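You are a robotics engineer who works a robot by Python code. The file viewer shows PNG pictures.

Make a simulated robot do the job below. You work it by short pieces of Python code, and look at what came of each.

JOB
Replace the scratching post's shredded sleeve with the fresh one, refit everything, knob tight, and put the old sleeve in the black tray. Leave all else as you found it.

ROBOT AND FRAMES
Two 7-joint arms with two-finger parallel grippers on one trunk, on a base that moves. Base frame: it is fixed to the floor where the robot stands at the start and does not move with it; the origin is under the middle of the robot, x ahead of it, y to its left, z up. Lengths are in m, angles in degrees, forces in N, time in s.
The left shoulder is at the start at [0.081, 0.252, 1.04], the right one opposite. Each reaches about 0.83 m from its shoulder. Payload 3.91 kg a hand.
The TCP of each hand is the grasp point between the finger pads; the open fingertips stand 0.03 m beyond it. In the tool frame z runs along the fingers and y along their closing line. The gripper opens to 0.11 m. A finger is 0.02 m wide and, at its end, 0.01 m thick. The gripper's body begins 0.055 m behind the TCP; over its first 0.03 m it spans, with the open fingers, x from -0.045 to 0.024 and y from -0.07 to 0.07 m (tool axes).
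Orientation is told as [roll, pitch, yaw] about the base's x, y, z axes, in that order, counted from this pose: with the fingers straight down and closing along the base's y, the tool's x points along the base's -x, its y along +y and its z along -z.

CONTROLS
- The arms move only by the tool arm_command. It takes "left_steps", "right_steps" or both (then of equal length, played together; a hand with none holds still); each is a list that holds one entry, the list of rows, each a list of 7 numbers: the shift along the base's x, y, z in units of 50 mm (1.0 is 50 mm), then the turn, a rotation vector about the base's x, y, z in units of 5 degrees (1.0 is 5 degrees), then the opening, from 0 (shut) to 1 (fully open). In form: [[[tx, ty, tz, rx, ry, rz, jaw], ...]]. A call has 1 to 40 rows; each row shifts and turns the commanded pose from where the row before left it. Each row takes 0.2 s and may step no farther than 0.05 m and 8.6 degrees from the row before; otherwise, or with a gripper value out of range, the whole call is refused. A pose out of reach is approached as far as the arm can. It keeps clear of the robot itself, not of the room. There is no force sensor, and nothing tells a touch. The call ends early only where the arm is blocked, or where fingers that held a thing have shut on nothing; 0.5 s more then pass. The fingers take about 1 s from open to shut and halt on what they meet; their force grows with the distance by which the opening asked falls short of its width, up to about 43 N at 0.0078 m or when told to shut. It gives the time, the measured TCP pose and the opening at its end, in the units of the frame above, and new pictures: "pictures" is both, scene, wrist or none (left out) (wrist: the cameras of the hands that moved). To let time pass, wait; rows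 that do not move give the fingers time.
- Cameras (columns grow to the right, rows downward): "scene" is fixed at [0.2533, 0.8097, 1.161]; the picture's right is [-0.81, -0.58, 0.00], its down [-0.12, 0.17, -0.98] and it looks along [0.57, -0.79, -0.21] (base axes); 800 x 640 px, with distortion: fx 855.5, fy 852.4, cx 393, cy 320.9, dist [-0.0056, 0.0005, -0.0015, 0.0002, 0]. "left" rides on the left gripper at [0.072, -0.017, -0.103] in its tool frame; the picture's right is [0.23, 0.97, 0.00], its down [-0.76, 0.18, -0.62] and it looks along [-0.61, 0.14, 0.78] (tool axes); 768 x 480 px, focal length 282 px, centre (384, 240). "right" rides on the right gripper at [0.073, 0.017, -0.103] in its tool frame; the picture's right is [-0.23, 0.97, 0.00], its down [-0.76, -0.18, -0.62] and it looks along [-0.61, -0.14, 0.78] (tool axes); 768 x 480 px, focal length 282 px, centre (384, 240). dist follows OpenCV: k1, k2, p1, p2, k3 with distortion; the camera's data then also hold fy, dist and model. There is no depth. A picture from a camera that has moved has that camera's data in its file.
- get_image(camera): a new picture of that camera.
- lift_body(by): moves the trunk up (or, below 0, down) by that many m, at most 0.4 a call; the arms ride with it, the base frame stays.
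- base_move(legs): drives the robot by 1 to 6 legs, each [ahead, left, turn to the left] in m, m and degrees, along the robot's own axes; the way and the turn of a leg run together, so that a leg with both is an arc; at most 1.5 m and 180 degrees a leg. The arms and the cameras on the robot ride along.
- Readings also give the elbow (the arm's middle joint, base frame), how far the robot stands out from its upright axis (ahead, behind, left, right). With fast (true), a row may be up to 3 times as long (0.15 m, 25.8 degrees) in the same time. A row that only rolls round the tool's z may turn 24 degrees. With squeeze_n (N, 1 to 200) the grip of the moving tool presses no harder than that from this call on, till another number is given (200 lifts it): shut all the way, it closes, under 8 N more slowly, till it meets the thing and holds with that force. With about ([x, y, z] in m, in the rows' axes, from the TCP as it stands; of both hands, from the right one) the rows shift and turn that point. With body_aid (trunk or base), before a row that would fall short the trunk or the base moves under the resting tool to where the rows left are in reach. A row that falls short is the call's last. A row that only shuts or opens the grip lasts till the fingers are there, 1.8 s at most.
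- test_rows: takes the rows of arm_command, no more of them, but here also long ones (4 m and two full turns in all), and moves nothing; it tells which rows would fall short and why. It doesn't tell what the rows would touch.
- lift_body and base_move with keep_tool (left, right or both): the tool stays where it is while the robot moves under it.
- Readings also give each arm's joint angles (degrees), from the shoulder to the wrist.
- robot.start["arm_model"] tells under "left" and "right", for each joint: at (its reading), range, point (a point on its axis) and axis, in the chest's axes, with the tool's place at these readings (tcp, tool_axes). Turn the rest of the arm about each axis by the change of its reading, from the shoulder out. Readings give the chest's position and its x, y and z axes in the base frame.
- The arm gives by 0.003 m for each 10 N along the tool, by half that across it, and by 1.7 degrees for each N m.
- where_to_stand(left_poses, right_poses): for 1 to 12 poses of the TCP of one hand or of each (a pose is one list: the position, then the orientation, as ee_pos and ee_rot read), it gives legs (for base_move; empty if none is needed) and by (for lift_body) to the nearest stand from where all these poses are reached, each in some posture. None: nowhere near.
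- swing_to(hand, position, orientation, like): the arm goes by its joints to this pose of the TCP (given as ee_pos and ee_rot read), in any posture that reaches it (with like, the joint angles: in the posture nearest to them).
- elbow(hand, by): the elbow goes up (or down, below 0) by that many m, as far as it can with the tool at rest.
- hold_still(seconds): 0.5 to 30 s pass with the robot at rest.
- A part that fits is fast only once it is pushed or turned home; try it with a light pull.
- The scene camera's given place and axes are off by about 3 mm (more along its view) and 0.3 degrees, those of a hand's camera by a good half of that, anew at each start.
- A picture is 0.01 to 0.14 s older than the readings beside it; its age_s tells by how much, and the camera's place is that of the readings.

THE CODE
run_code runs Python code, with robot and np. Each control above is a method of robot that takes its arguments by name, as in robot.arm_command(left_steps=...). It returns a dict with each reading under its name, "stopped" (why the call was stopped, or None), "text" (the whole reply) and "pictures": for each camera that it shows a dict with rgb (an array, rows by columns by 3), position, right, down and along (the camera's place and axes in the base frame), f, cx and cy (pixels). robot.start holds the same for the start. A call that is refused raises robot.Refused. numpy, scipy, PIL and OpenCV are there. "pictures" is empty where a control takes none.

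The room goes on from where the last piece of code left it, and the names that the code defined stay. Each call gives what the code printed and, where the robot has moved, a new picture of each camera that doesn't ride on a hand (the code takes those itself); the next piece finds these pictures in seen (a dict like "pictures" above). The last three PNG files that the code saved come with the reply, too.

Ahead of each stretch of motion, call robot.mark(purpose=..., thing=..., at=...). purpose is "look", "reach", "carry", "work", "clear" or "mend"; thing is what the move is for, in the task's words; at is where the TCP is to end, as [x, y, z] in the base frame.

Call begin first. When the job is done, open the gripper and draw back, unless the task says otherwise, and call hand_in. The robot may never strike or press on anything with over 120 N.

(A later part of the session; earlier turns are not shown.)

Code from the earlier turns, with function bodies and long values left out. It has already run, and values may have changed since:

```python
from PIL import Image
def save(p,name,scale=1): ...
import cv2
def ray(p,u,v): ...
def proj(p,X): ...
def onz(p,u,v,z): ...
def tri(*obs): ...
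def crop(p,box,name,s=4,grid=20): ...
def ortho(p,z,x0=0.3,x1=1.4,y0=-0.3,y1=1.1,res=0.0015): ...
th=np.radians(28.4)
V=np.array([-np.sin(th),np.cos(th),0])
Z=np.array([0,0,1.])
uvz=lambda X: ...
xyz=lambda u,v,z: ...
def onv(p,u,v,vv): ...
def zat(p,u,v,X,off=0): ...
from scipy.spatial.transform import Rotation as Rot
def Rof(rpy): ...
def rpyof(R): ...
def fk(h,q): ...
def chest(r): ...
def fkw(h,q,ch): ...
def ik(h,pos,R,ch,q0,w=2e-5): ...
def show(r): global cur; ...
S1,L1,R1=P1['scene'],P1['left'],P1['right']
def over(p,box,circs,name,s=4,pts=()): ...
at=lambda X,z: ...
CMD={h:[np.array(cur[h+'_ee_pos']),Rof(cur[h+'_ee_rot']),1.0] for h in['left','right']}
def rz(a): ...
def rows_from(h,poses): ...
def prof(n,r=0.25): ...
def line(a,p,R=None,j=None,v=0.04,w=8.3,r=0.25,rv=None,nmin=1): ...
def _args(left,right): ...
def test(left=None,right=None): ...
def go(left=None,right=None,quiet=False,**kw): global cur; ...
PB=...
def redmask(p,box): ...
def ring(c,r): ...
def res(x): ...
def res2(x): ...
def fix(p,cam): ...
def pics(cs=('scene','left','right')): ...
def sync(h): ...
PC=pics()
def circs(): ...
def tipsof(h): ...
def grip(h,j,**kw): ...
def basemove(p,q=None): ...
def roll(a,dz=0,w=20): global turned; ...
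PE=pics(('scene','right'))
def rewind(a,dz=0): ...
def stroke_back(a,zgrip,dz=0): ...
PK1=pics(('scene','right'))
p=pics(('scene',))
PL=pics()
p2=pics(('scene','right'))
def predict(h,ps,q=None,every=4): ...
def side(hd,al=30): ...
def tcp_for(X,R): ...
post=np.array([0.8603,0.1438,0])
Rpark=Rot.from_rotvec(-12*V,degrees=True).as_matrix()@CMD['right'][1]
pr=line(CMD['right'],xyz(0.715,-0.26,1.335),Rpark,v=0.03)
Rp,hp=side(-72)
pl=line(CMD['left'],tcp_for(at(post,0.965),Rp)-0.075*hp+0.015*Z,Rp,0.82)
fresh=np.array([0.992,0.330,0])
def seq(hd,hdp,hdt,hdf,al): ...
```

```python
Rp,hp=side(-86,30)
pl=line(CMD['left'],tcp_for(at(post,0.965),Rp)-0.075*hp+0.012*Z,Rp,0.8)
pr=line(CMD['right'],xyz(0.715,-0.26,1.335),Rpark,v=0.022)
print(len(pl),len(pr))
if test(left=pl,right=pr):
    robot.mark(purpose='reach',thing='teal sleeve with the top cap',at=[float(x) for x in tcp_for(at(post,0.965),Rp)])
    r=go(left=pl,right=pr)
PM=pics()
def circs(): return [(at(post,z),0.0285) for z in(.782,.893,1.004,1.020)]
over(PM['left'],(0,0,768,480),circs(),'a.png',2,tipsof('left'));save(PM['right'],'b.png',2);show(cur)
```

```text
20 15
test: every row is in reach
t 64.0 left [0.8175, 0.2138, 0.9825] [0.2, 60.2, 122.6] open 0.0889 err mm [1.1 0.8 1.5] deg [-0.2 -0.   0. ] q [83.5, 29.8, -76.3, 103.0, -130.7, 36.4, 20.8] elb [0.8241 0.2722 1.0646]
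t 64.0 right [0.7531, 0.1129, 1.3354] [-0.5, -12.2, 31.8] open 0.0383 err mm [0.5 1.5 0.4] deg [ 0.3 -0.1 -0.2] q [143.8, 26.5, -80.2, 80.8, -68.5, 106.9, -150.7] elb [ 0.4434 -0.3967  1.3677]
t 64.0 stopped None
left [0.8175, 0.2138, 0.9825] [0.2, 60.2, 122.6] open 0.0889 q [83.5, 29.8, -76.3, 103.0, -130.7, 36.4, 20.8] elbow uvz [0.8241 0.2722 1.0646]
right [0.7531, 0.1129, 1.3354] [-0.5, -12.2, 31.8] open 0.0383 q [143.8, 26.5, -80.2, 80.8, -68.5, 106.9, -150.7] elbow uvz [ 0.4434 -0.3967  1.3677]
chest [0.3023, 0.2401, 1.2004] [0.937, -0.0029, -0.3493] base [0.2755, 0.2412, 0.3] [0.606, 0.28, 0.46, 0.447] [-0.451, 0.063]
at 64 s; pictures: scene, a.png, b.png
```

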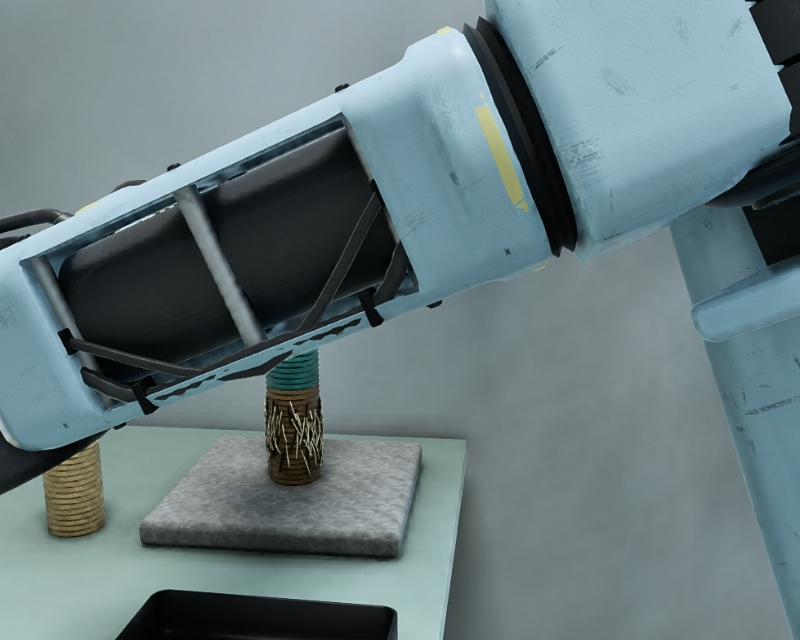

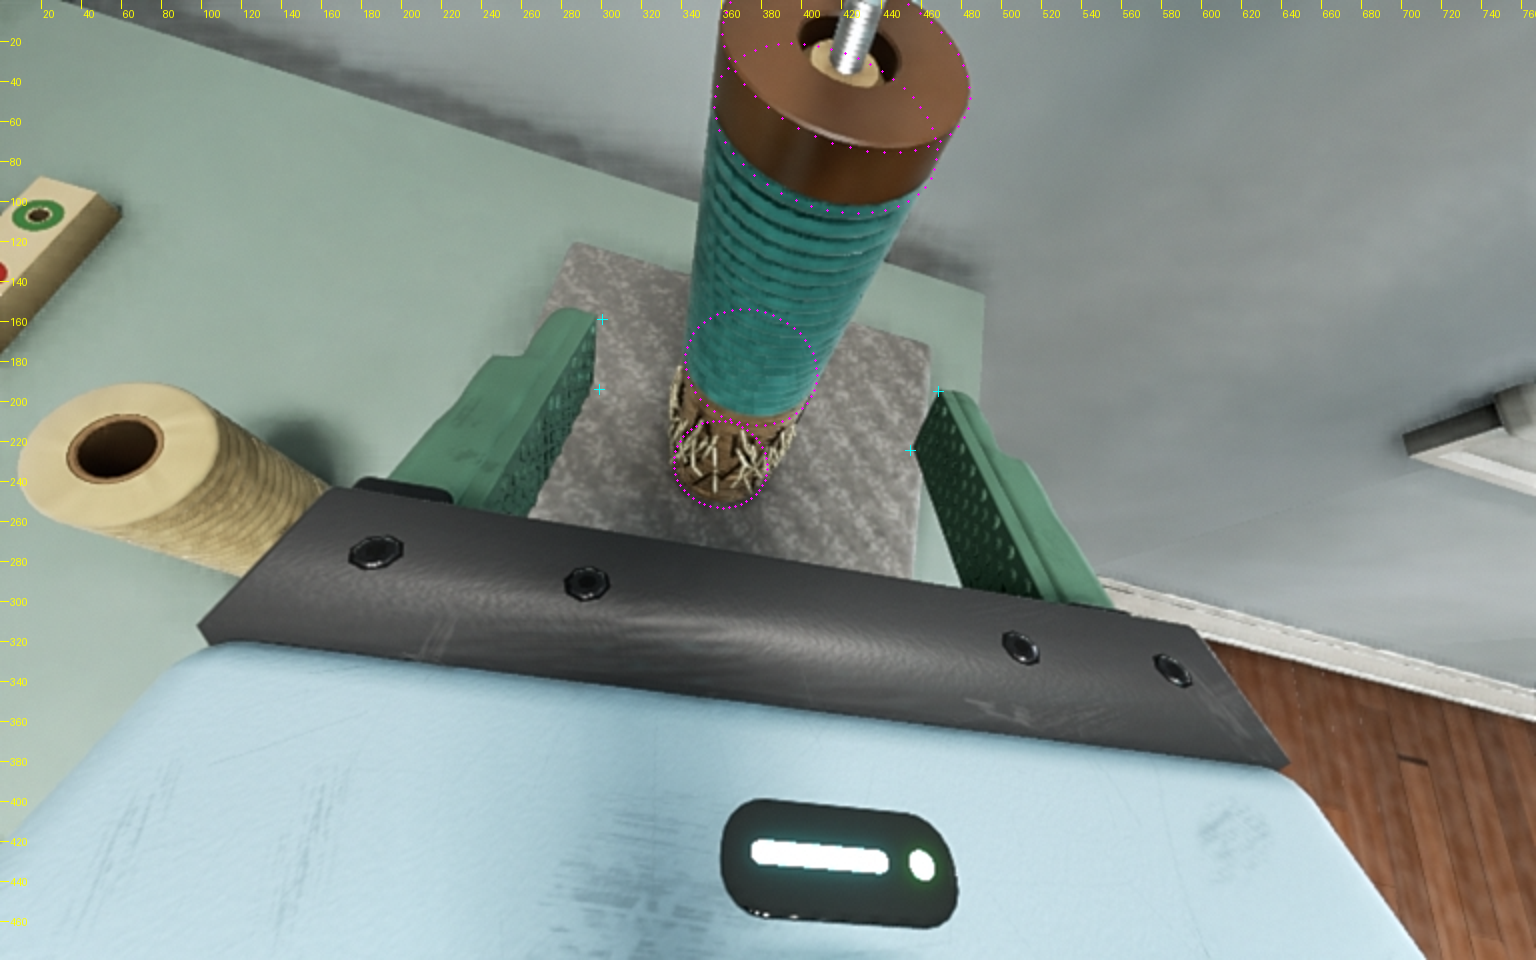

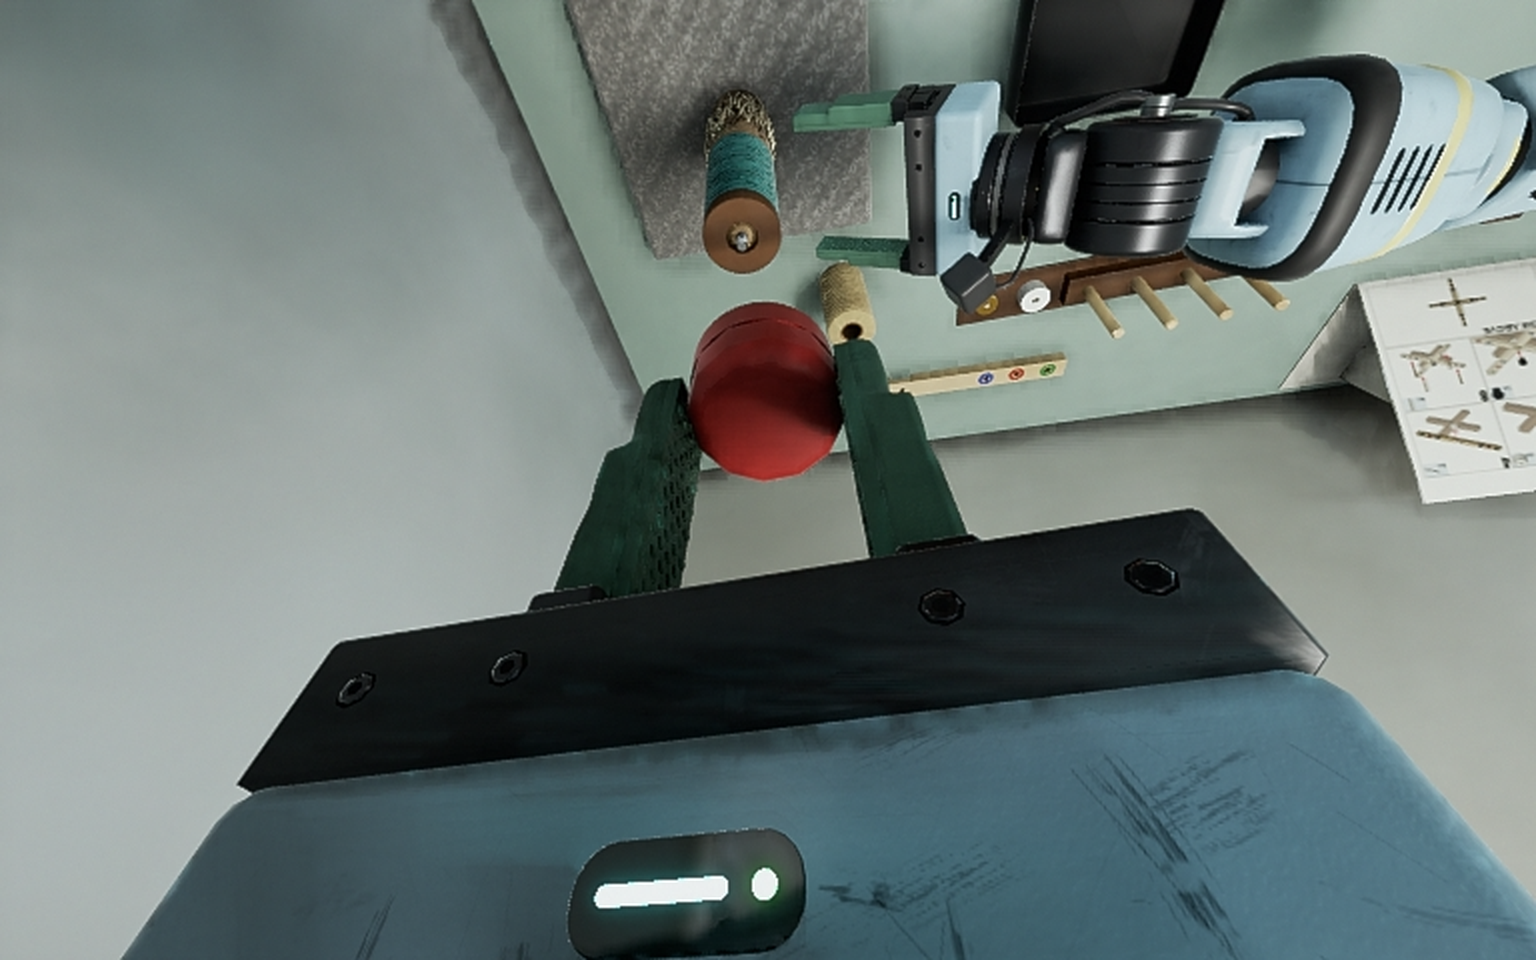

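```python
CMD['left'][0]=CMD['left'][0]+np.array([.0007,.0005,.0008])
r=go(left=line(CMD['left'],tcp_for(at(post,0.965),Rp),Rp,0.68,v=0.025))
PN=pics(('left','right'))
over(PN['left'],(184,0,584,340),circs(),'a.png',3,tipsof('left'));over(PN['right'],(300,20,520,170),circs(),'b.png',6,tipsof('left'))
```

```text
t 65.4 left [0.8579, 0.1496, 0.968] [-0.2, 60.1, 122.0] open 0.074 err mm [ 1.3 -0.  -1. ] deg [-0.  -0.1 -0.2] q [85.2, 16.8, -77.4, 86.2, -128.1, 33.8, 15.6] elb [0.8141 0.1963 1.061 ]
at 65 s; pictures: scene, a.png, b.png
```

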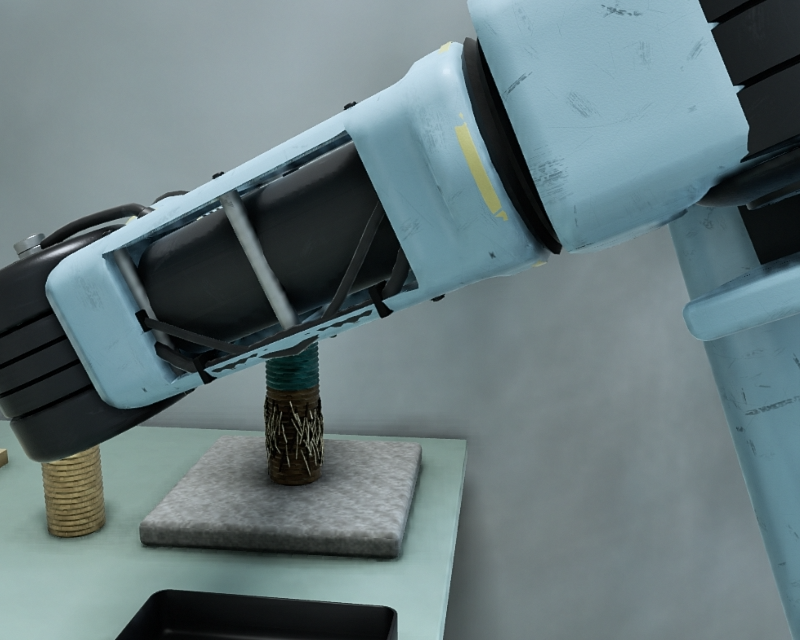

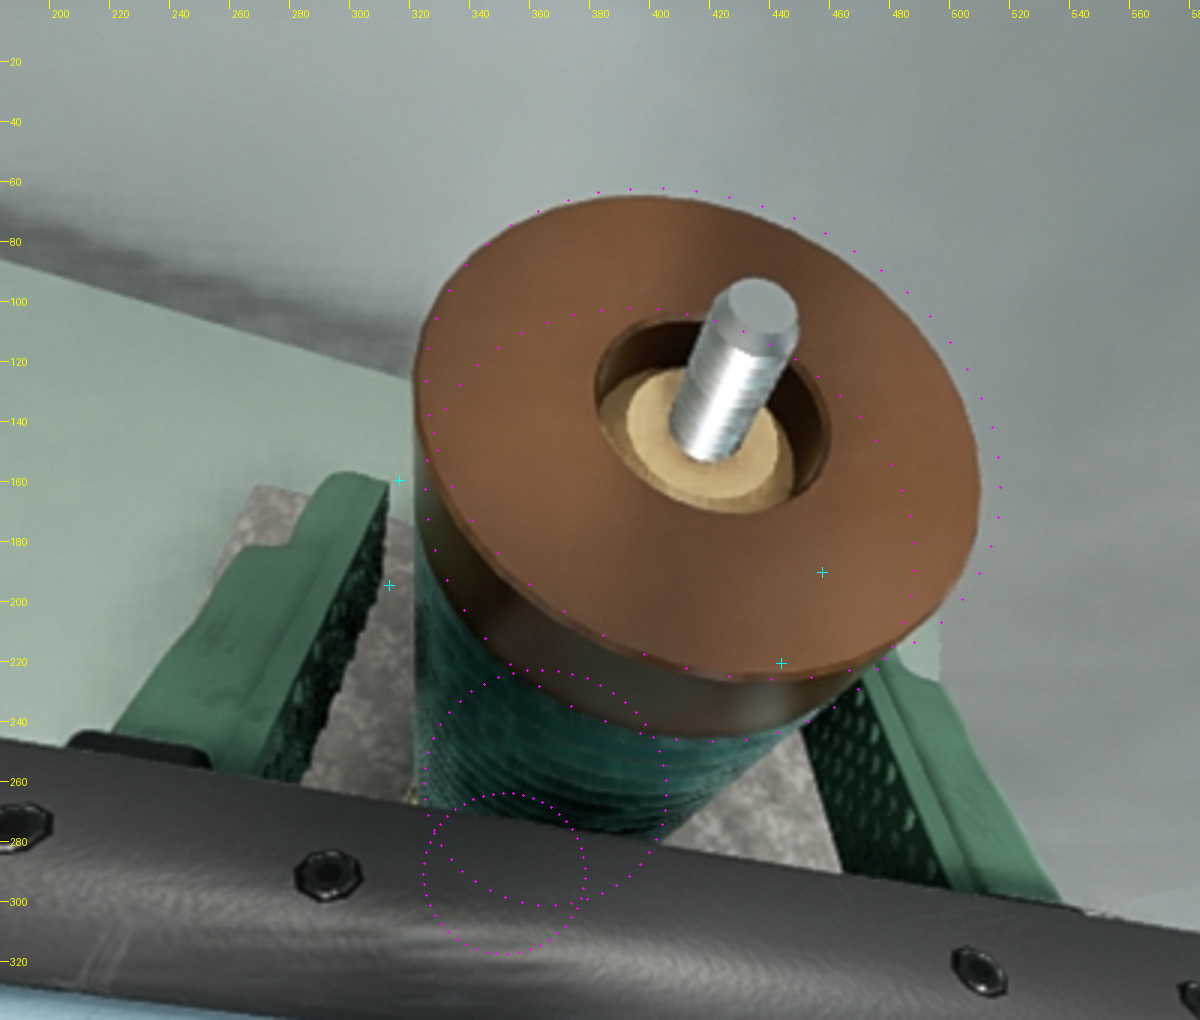

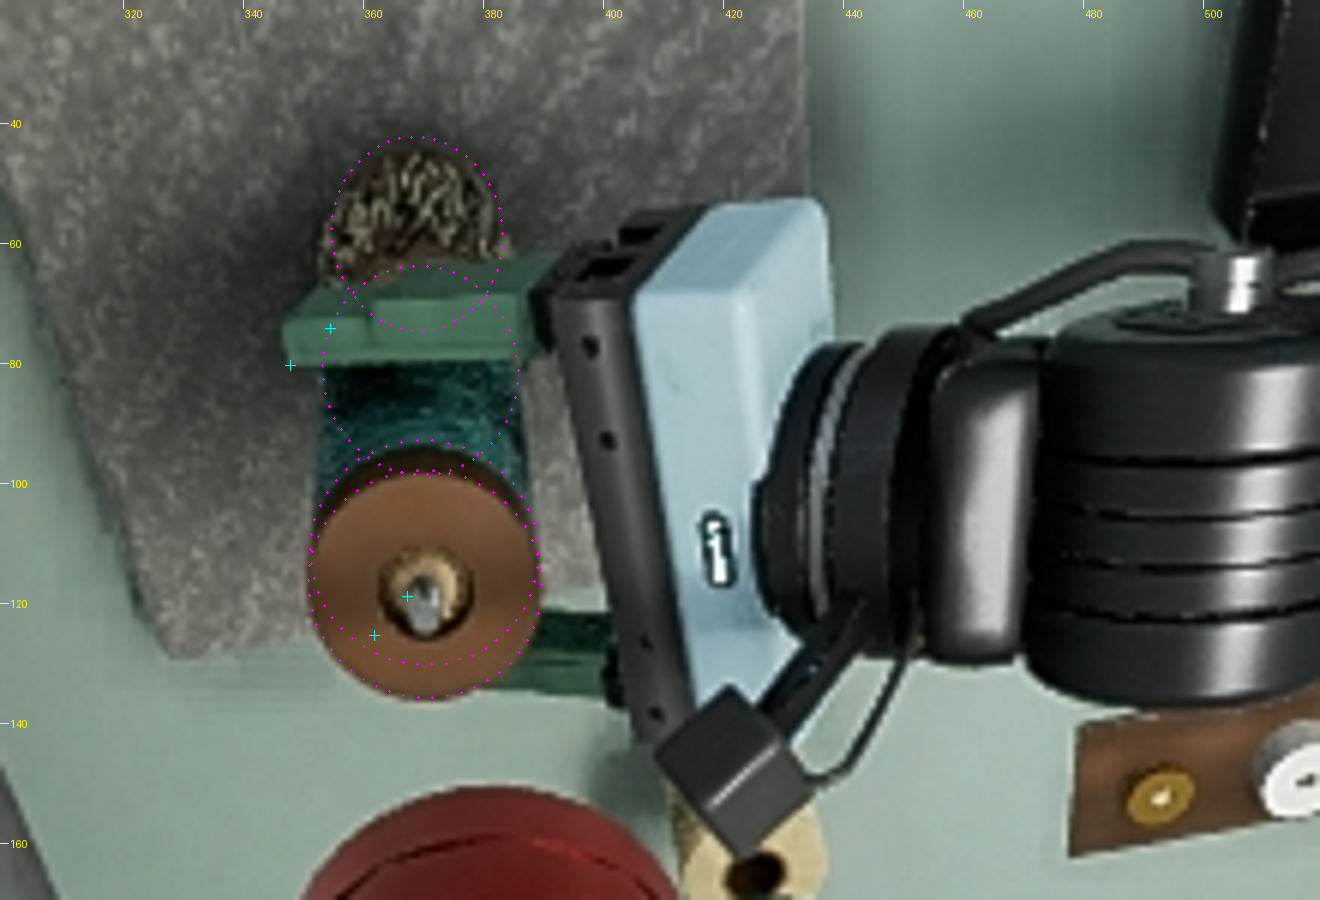

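```python
r=grip('left',0,squeeze_n=32)
PO=pics(('left','right'))
TEAL=[CMD['left'][0].copy(),CMD['left'][1].copy(),np.array(r['left_ee_pos'])]
robot.mark(purpose='carry',thing='teal sleeve with the top cap',at=[float(x) for x in xyz(0.715,-0.076,0.838)])
r=go(left=line(CMD['left'],CMD['left'][0]+0.03*Z,v=0.012))
PP=pics();basemove(PP['scene'])
Image.fromarray(np.hstack([np.asarray(crop(q['left'],(280,40,540,320),None,3)) for q in(PO,PP)])).save('a.png')
over(PP['right'],(300,20,520,170),circs(),'b.png',6,tipsof('left'))
```

```text
t 66.8 left [0.8575, 0.1499, 0.9679] [-0.4, 60.1, 121.9] open 0.0577 err mm [ 0.9  0.3 -1.1] deg [ 0.  -0.2 -0.2] q [85.1, 16.9, -77.3, 86.4, -128.3, 33.8, 15.7] elb [0.8132 0.1946 1.0605]
t 67.8 left [0.8566, 0.1503, 0.9974] [-0.3, 60.1, 122.0] open 0.0577 err mm [ 0.   0.7 -1.6] deg [-0.  -0.2 -0.1] q [88.0, 17.4, -77.0, 88.5, -126.6, 36.3, 17.2] elb [0.8204 0.1954 1.077 ]
base shift px [array([ 1.04, -0.29,  0.9 ]), array([ 1.2 , -1.16,  0.89]), array([-0.69, -0.74,  0.91])]
at 68 s; pictures: scene, a.png, b.png
```

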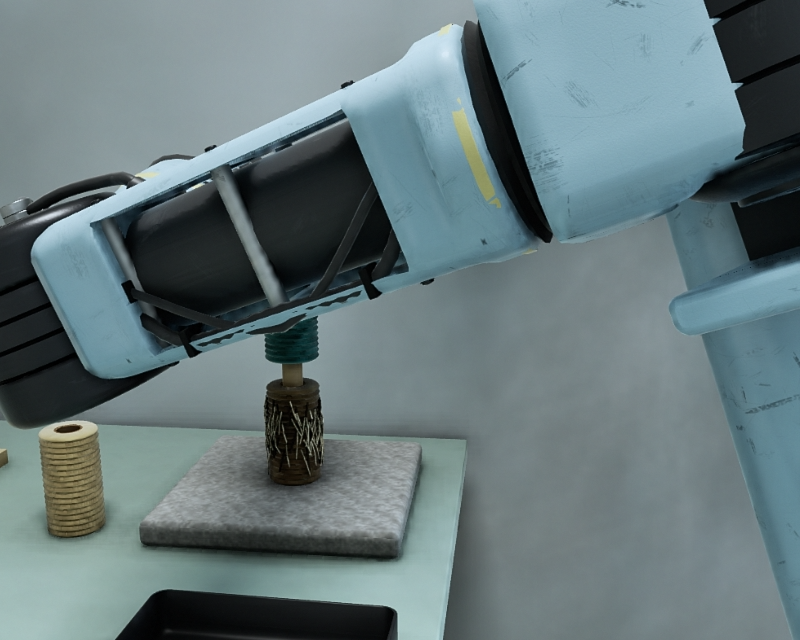

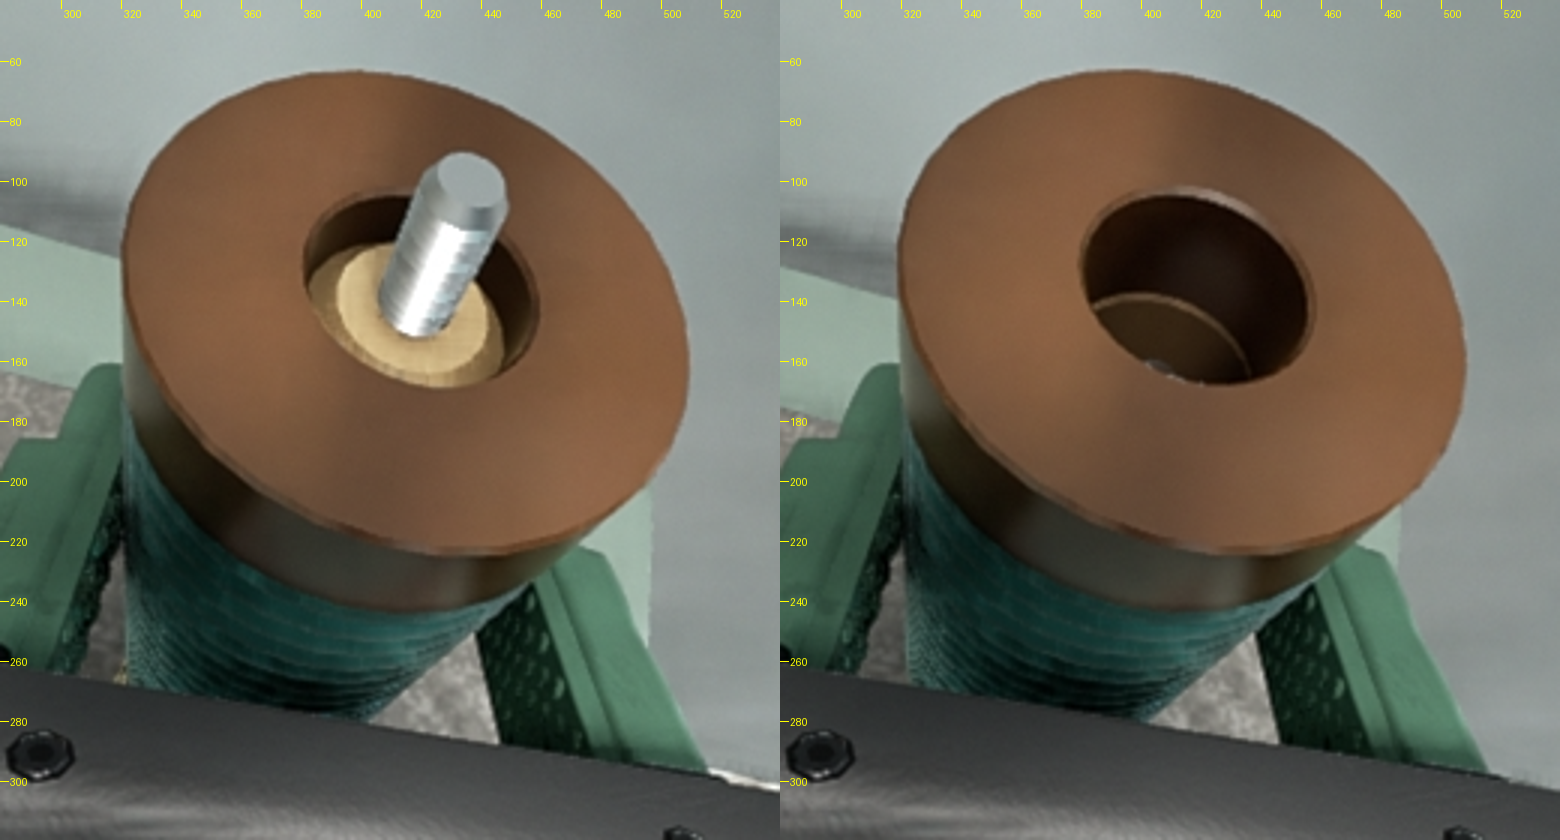

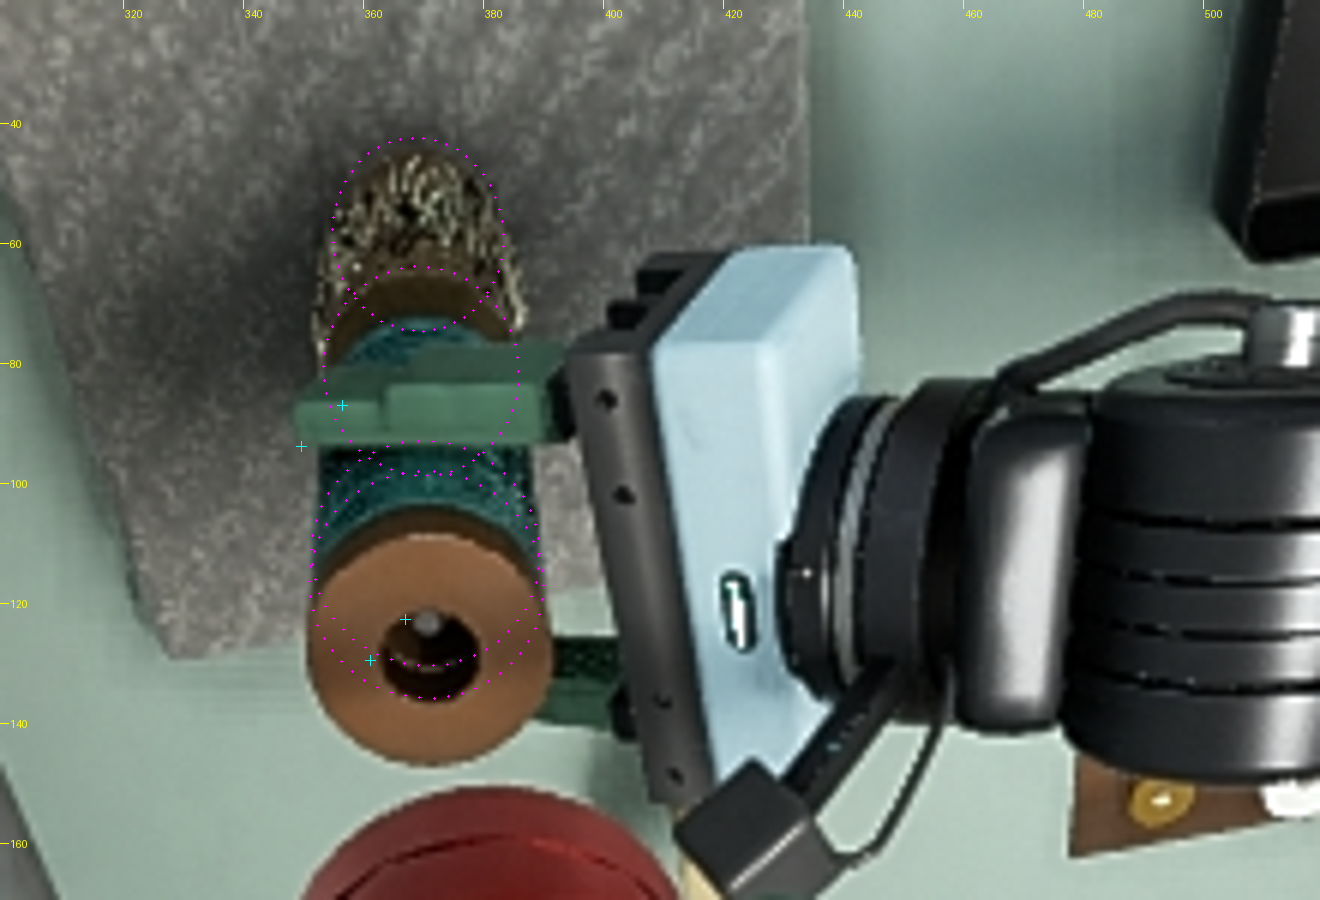

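```python
r=go(left=line(CMD['left'],TEAL[0]+0.152*Z,v=0.02))
PQ=pics();basemove(PQ['scene'])
TEAL_UP=[CMD['left'][0].copy(),np.array(r['left_ee_pos'])]
ML=PM['left']
print('fresh top',tri((PC['right'],250+440/4-.5,100+716/4-.5),(ML,115/2-.5,448/2-.5),(PC['scene'],67.7,428)))
print('table corner',tri((ML,985/2-.5,295/2-.5),(PC['scene'],466.5,439.5),(PE['right'],250+1141/4-.5,100+372/4-.5)))
Sx=PL['scene']
for n,uv,off in [('old bottom',(294,484.7),-.029),('old top',(292,389.2),-.029),('teal top',(289,289.3),-.0285),('cap top',(289,274.5),-.0285),('stud',(288,258.7),0)]: print(n,zat(Sx,*uv,post,off))
fresh=np.array([1.005,0.326,0])
for n,uv,off in [('fresh bottom',(74,536),-.029),('fresh top',(67.7,428),0)]: print(n,zat(Sx,*uv,fresh,off))
over(PQ['right'],(280,0,560,220),circs(),'b.png',5,tipsof('left'));crop(PQ['scene'],(230,200,350,320),'a.png',7,10)
im=ortho(fix(R1,'right'),0.758,0.45,1.1,0.0,0.65,0.0007);Image.fromarray(im).save('c.png');print(xyz(.715,-.083,0))
```

```text
t 69.8 left [0.8571, 0.1507, 1.1216] [-0.3, 60.1, 122.0] open 0.0577 err mm [0.5 1.1 0.6] deg [-0.  -0.2 -0.1] q [100.1, 17.4, -72.2, 91.5, -116.4, 46.6, 18.3] elb [0.8338 0.1878 1.1447]
base shift px [array([ 0.96, -0.38,  0.88]), array([ 1.14, -1.1 ,  0.91]), array([-0.69, -0.69,  0.88])]
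fresh top (array([1.0057, 0.3259, 0.867 ]), [0.0009431786717889197, 0.002351085129009646, 0.001782100321763678])
table corner (array([ 0.8045, -0.1381,  0.756 ]), [0.00199187313899975, 0.001860472542002535, 0.0002741857414258606])
old bottom [0.8408 0.1653 0.7888]
old top [0.8405 0.165  0.8969]
teal top [0.8412 0.165  1.0043]
cap top [0.8409 0.1647 1.0198]
stud [0.8606 0.1441 1.0321]
fresh bottom [0.9818 0.3435 0.7591]
fresh top [1.0047 0.3255 0.8656]
[0.6684 0.2671 0.    ]
at 70 s; pictures: scene, b.png, a.png, c.png
```

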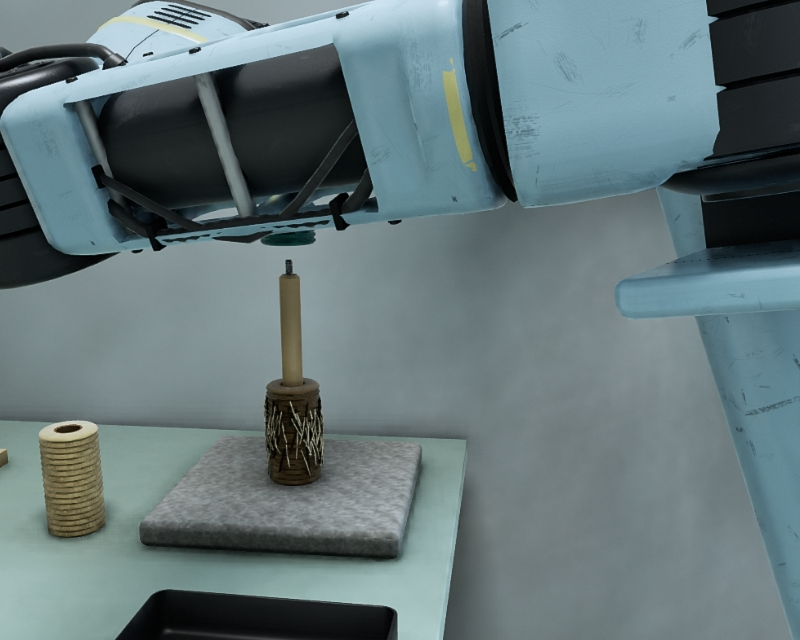

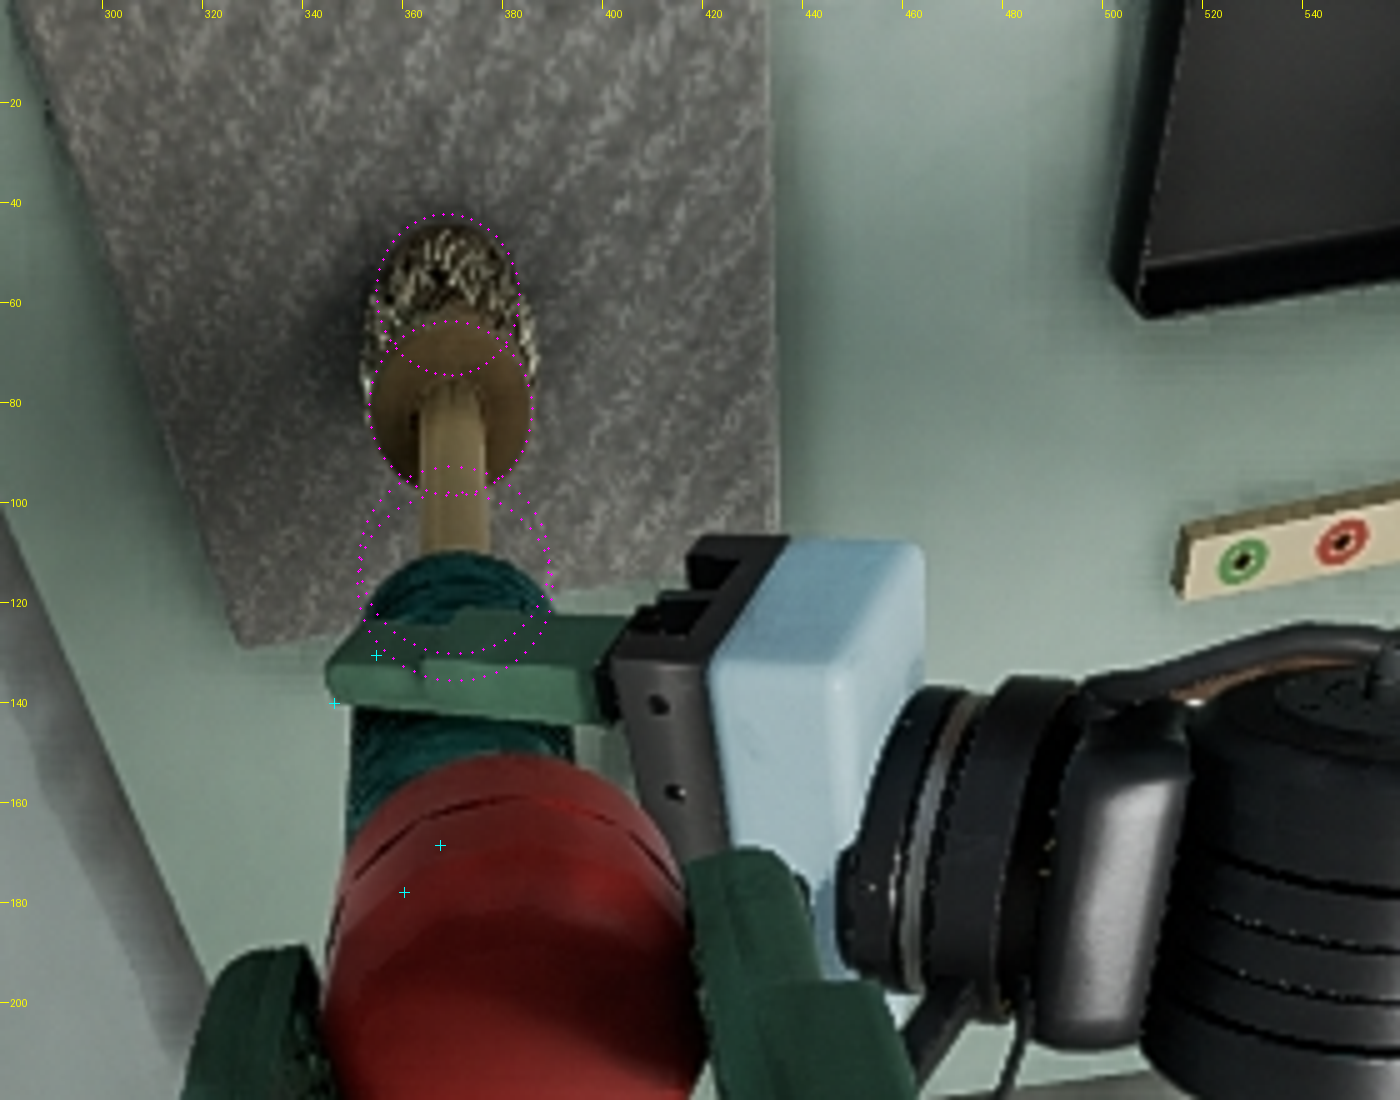

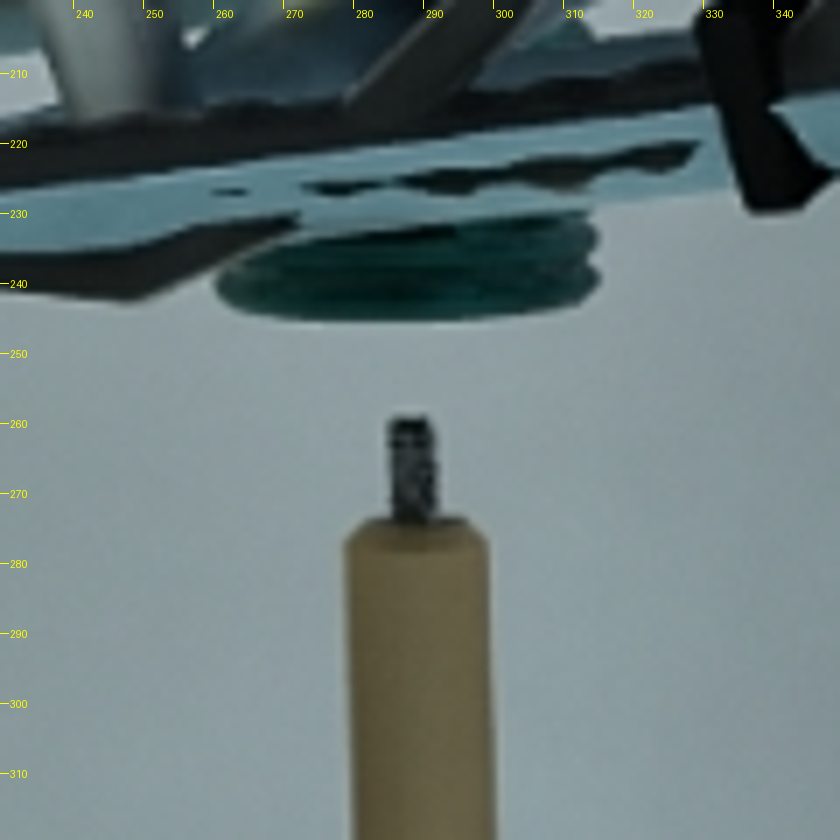

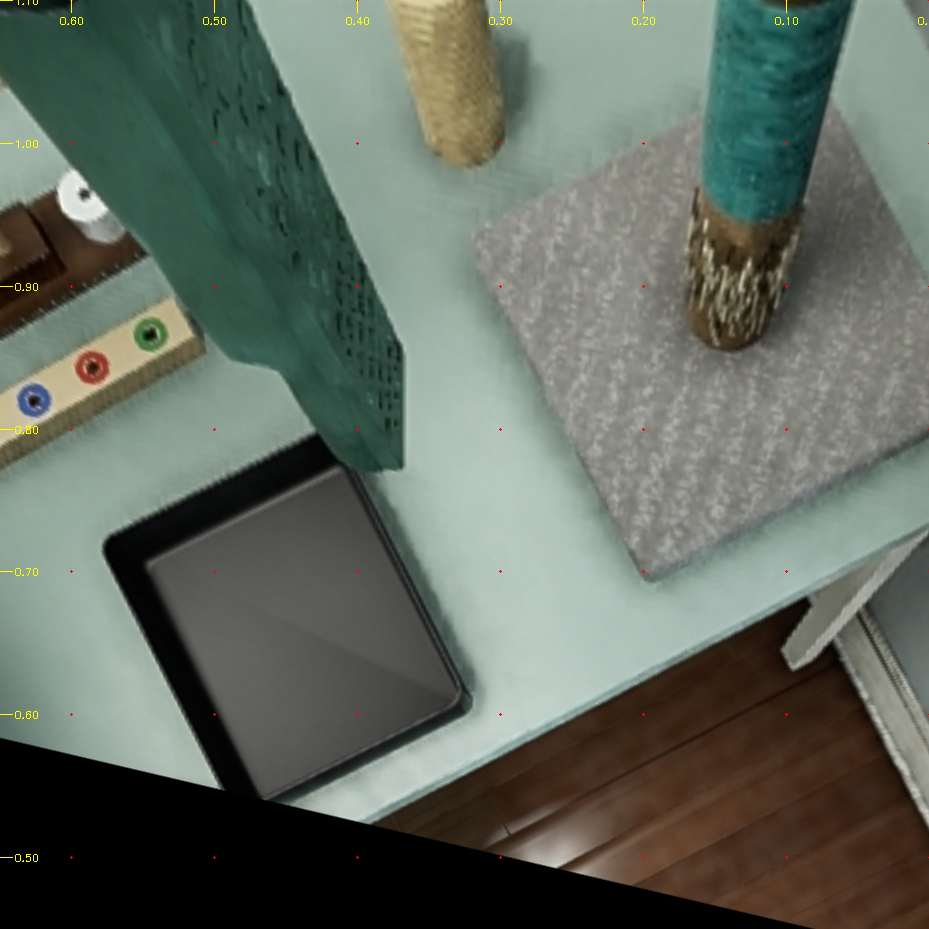

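```python
from math import comb
def bez(a,ctrl,R=None,j=None,v=0.035,r=0.3,rend=0.8):
    Pn=np.array([a[0]]+[np.array(c,float) for c in ctrl]);m=len(Pn)-1;t=np.linspace(0,1,400)
    C=sum(comb(m,i)*(t**i*(1-t)**(m-i))[:,None]*Pn[i] for i in range(m+1))
    s=np.r_[0,np.cumsum(np.linalg.norm(np.diff(C,axis=0),axis=1))];n=2
    rv=Rot.from_matrix((a[1] if R is None else R)@a[1].T).as_rotvec(degrees=True);j=a[2] if j is None else j
    while True:
        k=prof(n,r);d=np.diff(np.r_[0,k]).max()
        if d*s[-1]<=v and d*np.linalg.norm(rv)/rend<8.3: break
        n+=1
    return [[np.array([np.interp(x*s[-1],s,C[:,i]) for i in range(3)]),Rot.from_rotvec(rv*min(1,x/rend),degrees=True).as_matrix()@a[1],a[2]+(j-a[2])*min(1,x/rend)] for x in k]
ZT=0.759
def circs(): return [(at(post,z),0.029) for z in(.789,.897)]
park=xyz(0.715,-0.085,0);Rk,hk=side(-80,30)
pk=tcp_for(at(park,0.827),Rk);a=CMD['left']
ps=bez(a,[at(a[0]+0.65*(pk-a[0]),a[0][2]),at(pk,1.04),pk+0.006*Z],Rk)
predict('left',ps)
if test(left=ps): r=go(left=ps)
PR=pics()
over(PR['scene'],(230,440,480,640),[(at(park,ZT),.029),(at(park,ZT+.006),.029)],'a.png',5)
Image.fromarray(np.hstack([np.asarray(crop(q['left'],(280,40,540,320),None,3)) for q in(PO,PR)])).save('b.png')
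```

```text
3 [  97.   27.  -71.  110. -125.   52.   31.] e 0.0000 elb [0.843 0.243 1.127] wr [ 0.773 -0.047  1.207]
7 [  82.   39.  -73.  133. -144.   55.   43.] e 0.0000 elb [0.825 0.327 1.071] wr [0.714 0.045 1.133]
11 [  52.   41.  -67.  131. -164.   47.   34.] e 0.0000 elb [0.745 0.381 0.971] wr [0.687 0.08  1.007]
15 [  34.   36.  -56.  121. -164.   38.   18.] e 0.0000 elb [0.674 0.392 0.92 ] wr [0.685 0.084 0.932]
test: every row is in reach
t 73.5 left [0.6633, 0.2698, 0.8352] [0.0, 60.0, 128.5] open 0.0577 err mm [-1.8 -0.9 -1.8] deg [0.  0.  0.1] q [32.6, 35.0, -54.7, 121.1, -163.6, 38.5, 15.7] elb [0.6665 0.3941 0.9168]
at 74 s; pictures: scene, a.png, b.png
```

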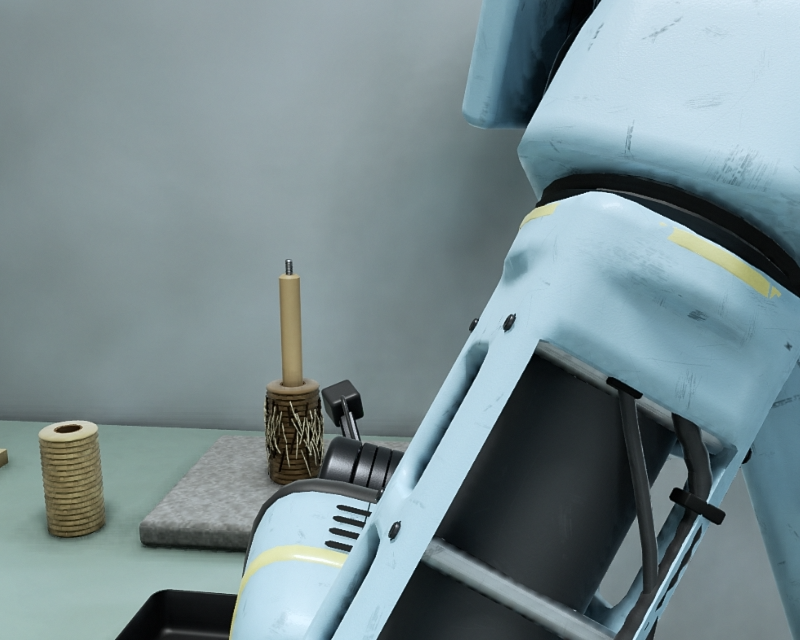

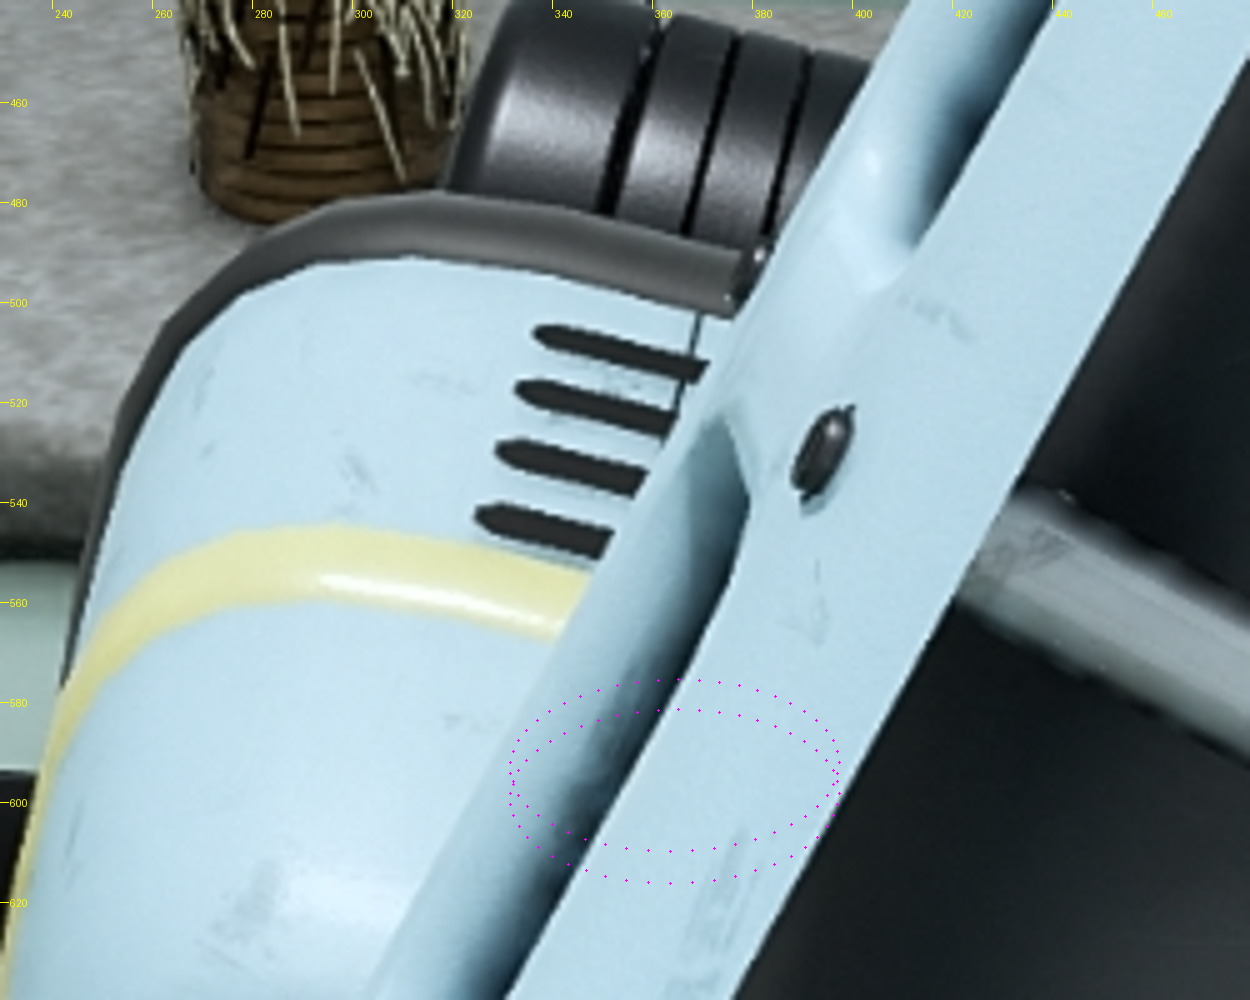

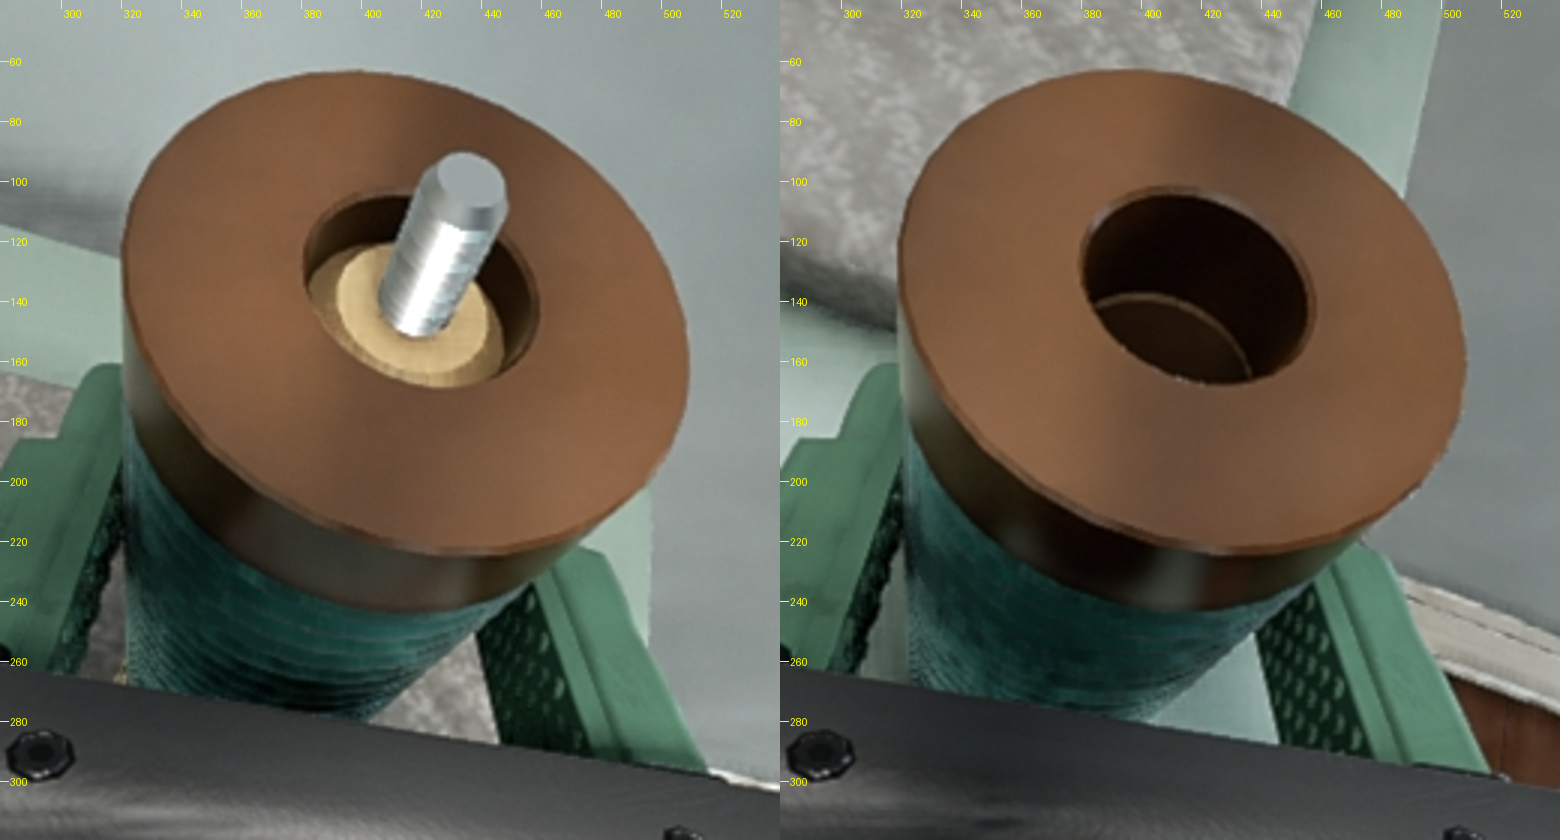

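```python
r=go(left=line(CMD['left'],pk-0.001*Z,v=0.004))
PS0=pics(('left',))
PARK=[CMD['left'][0].copy(),CMD['left'][1].copy(),np.array(r['left_ee_pos'])]
def inhand(p,q,box=(370,90,470,180)):
    g=[cv2.cvtColor(np.asarray(x['rgb']).astype(np.uint8),cv2.COLOR_RGB2GRAY)[box[1]:box[3],box[0]:box[2]].astype(np.float32) for x in(p,q)]
    return np.round(cv2.phaseCorrelate(g[0],g[1],cv2.createHanningWindow(g[0].shape[::-1],cv2.CV_32F))[0],2)
print('in hand shift',inhand(PR['left'],PS0['left']))
robot.mark(purpose='clear',thing='teal sleeve with the top cap',at=[float(x) for x in pk+0.1*Z])
r=grip('left',0.78)
PS=pics(('left',));print('in hand shift',inhand(PS0['left'],PS['left']))
Image.fromarray(np.hstack([np.asarray(crop(q['left'],(280,40,540,320),None,3)) for q in(PS0,PS)])).save('b.png')
```

```text
t 74.4 left [0.6625, 0.2694, 0.8315] [-0.5, 60.1, 128.2] open 0.0577 err mm [-2.6 -1.3  1.5] deg [ 0.1 -0.3  0.2] q [30.1, 33.4, -51.9, 120.5, -162.3, 38.6, 11.7] elb [0.654  0.3909 0.909 ]
in hand shift [-0.04 -0.02]
t 74.9 left [0.664, 0.2709, 0.8301] [-0.5, 60.1, 128.2] open 0.0852 err mm [-1.1  0.2  0.1] deg [ 0.1 -0.3  0.2] q [30.0, 33.4, -52.0, 120.3, -162.4, 38.2, 11.7] elb [0.6531 0.3898 0.9111]
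in hand shift [ 0.97 -4.1 ]
at 75 s; pictures: scene, b.png
```

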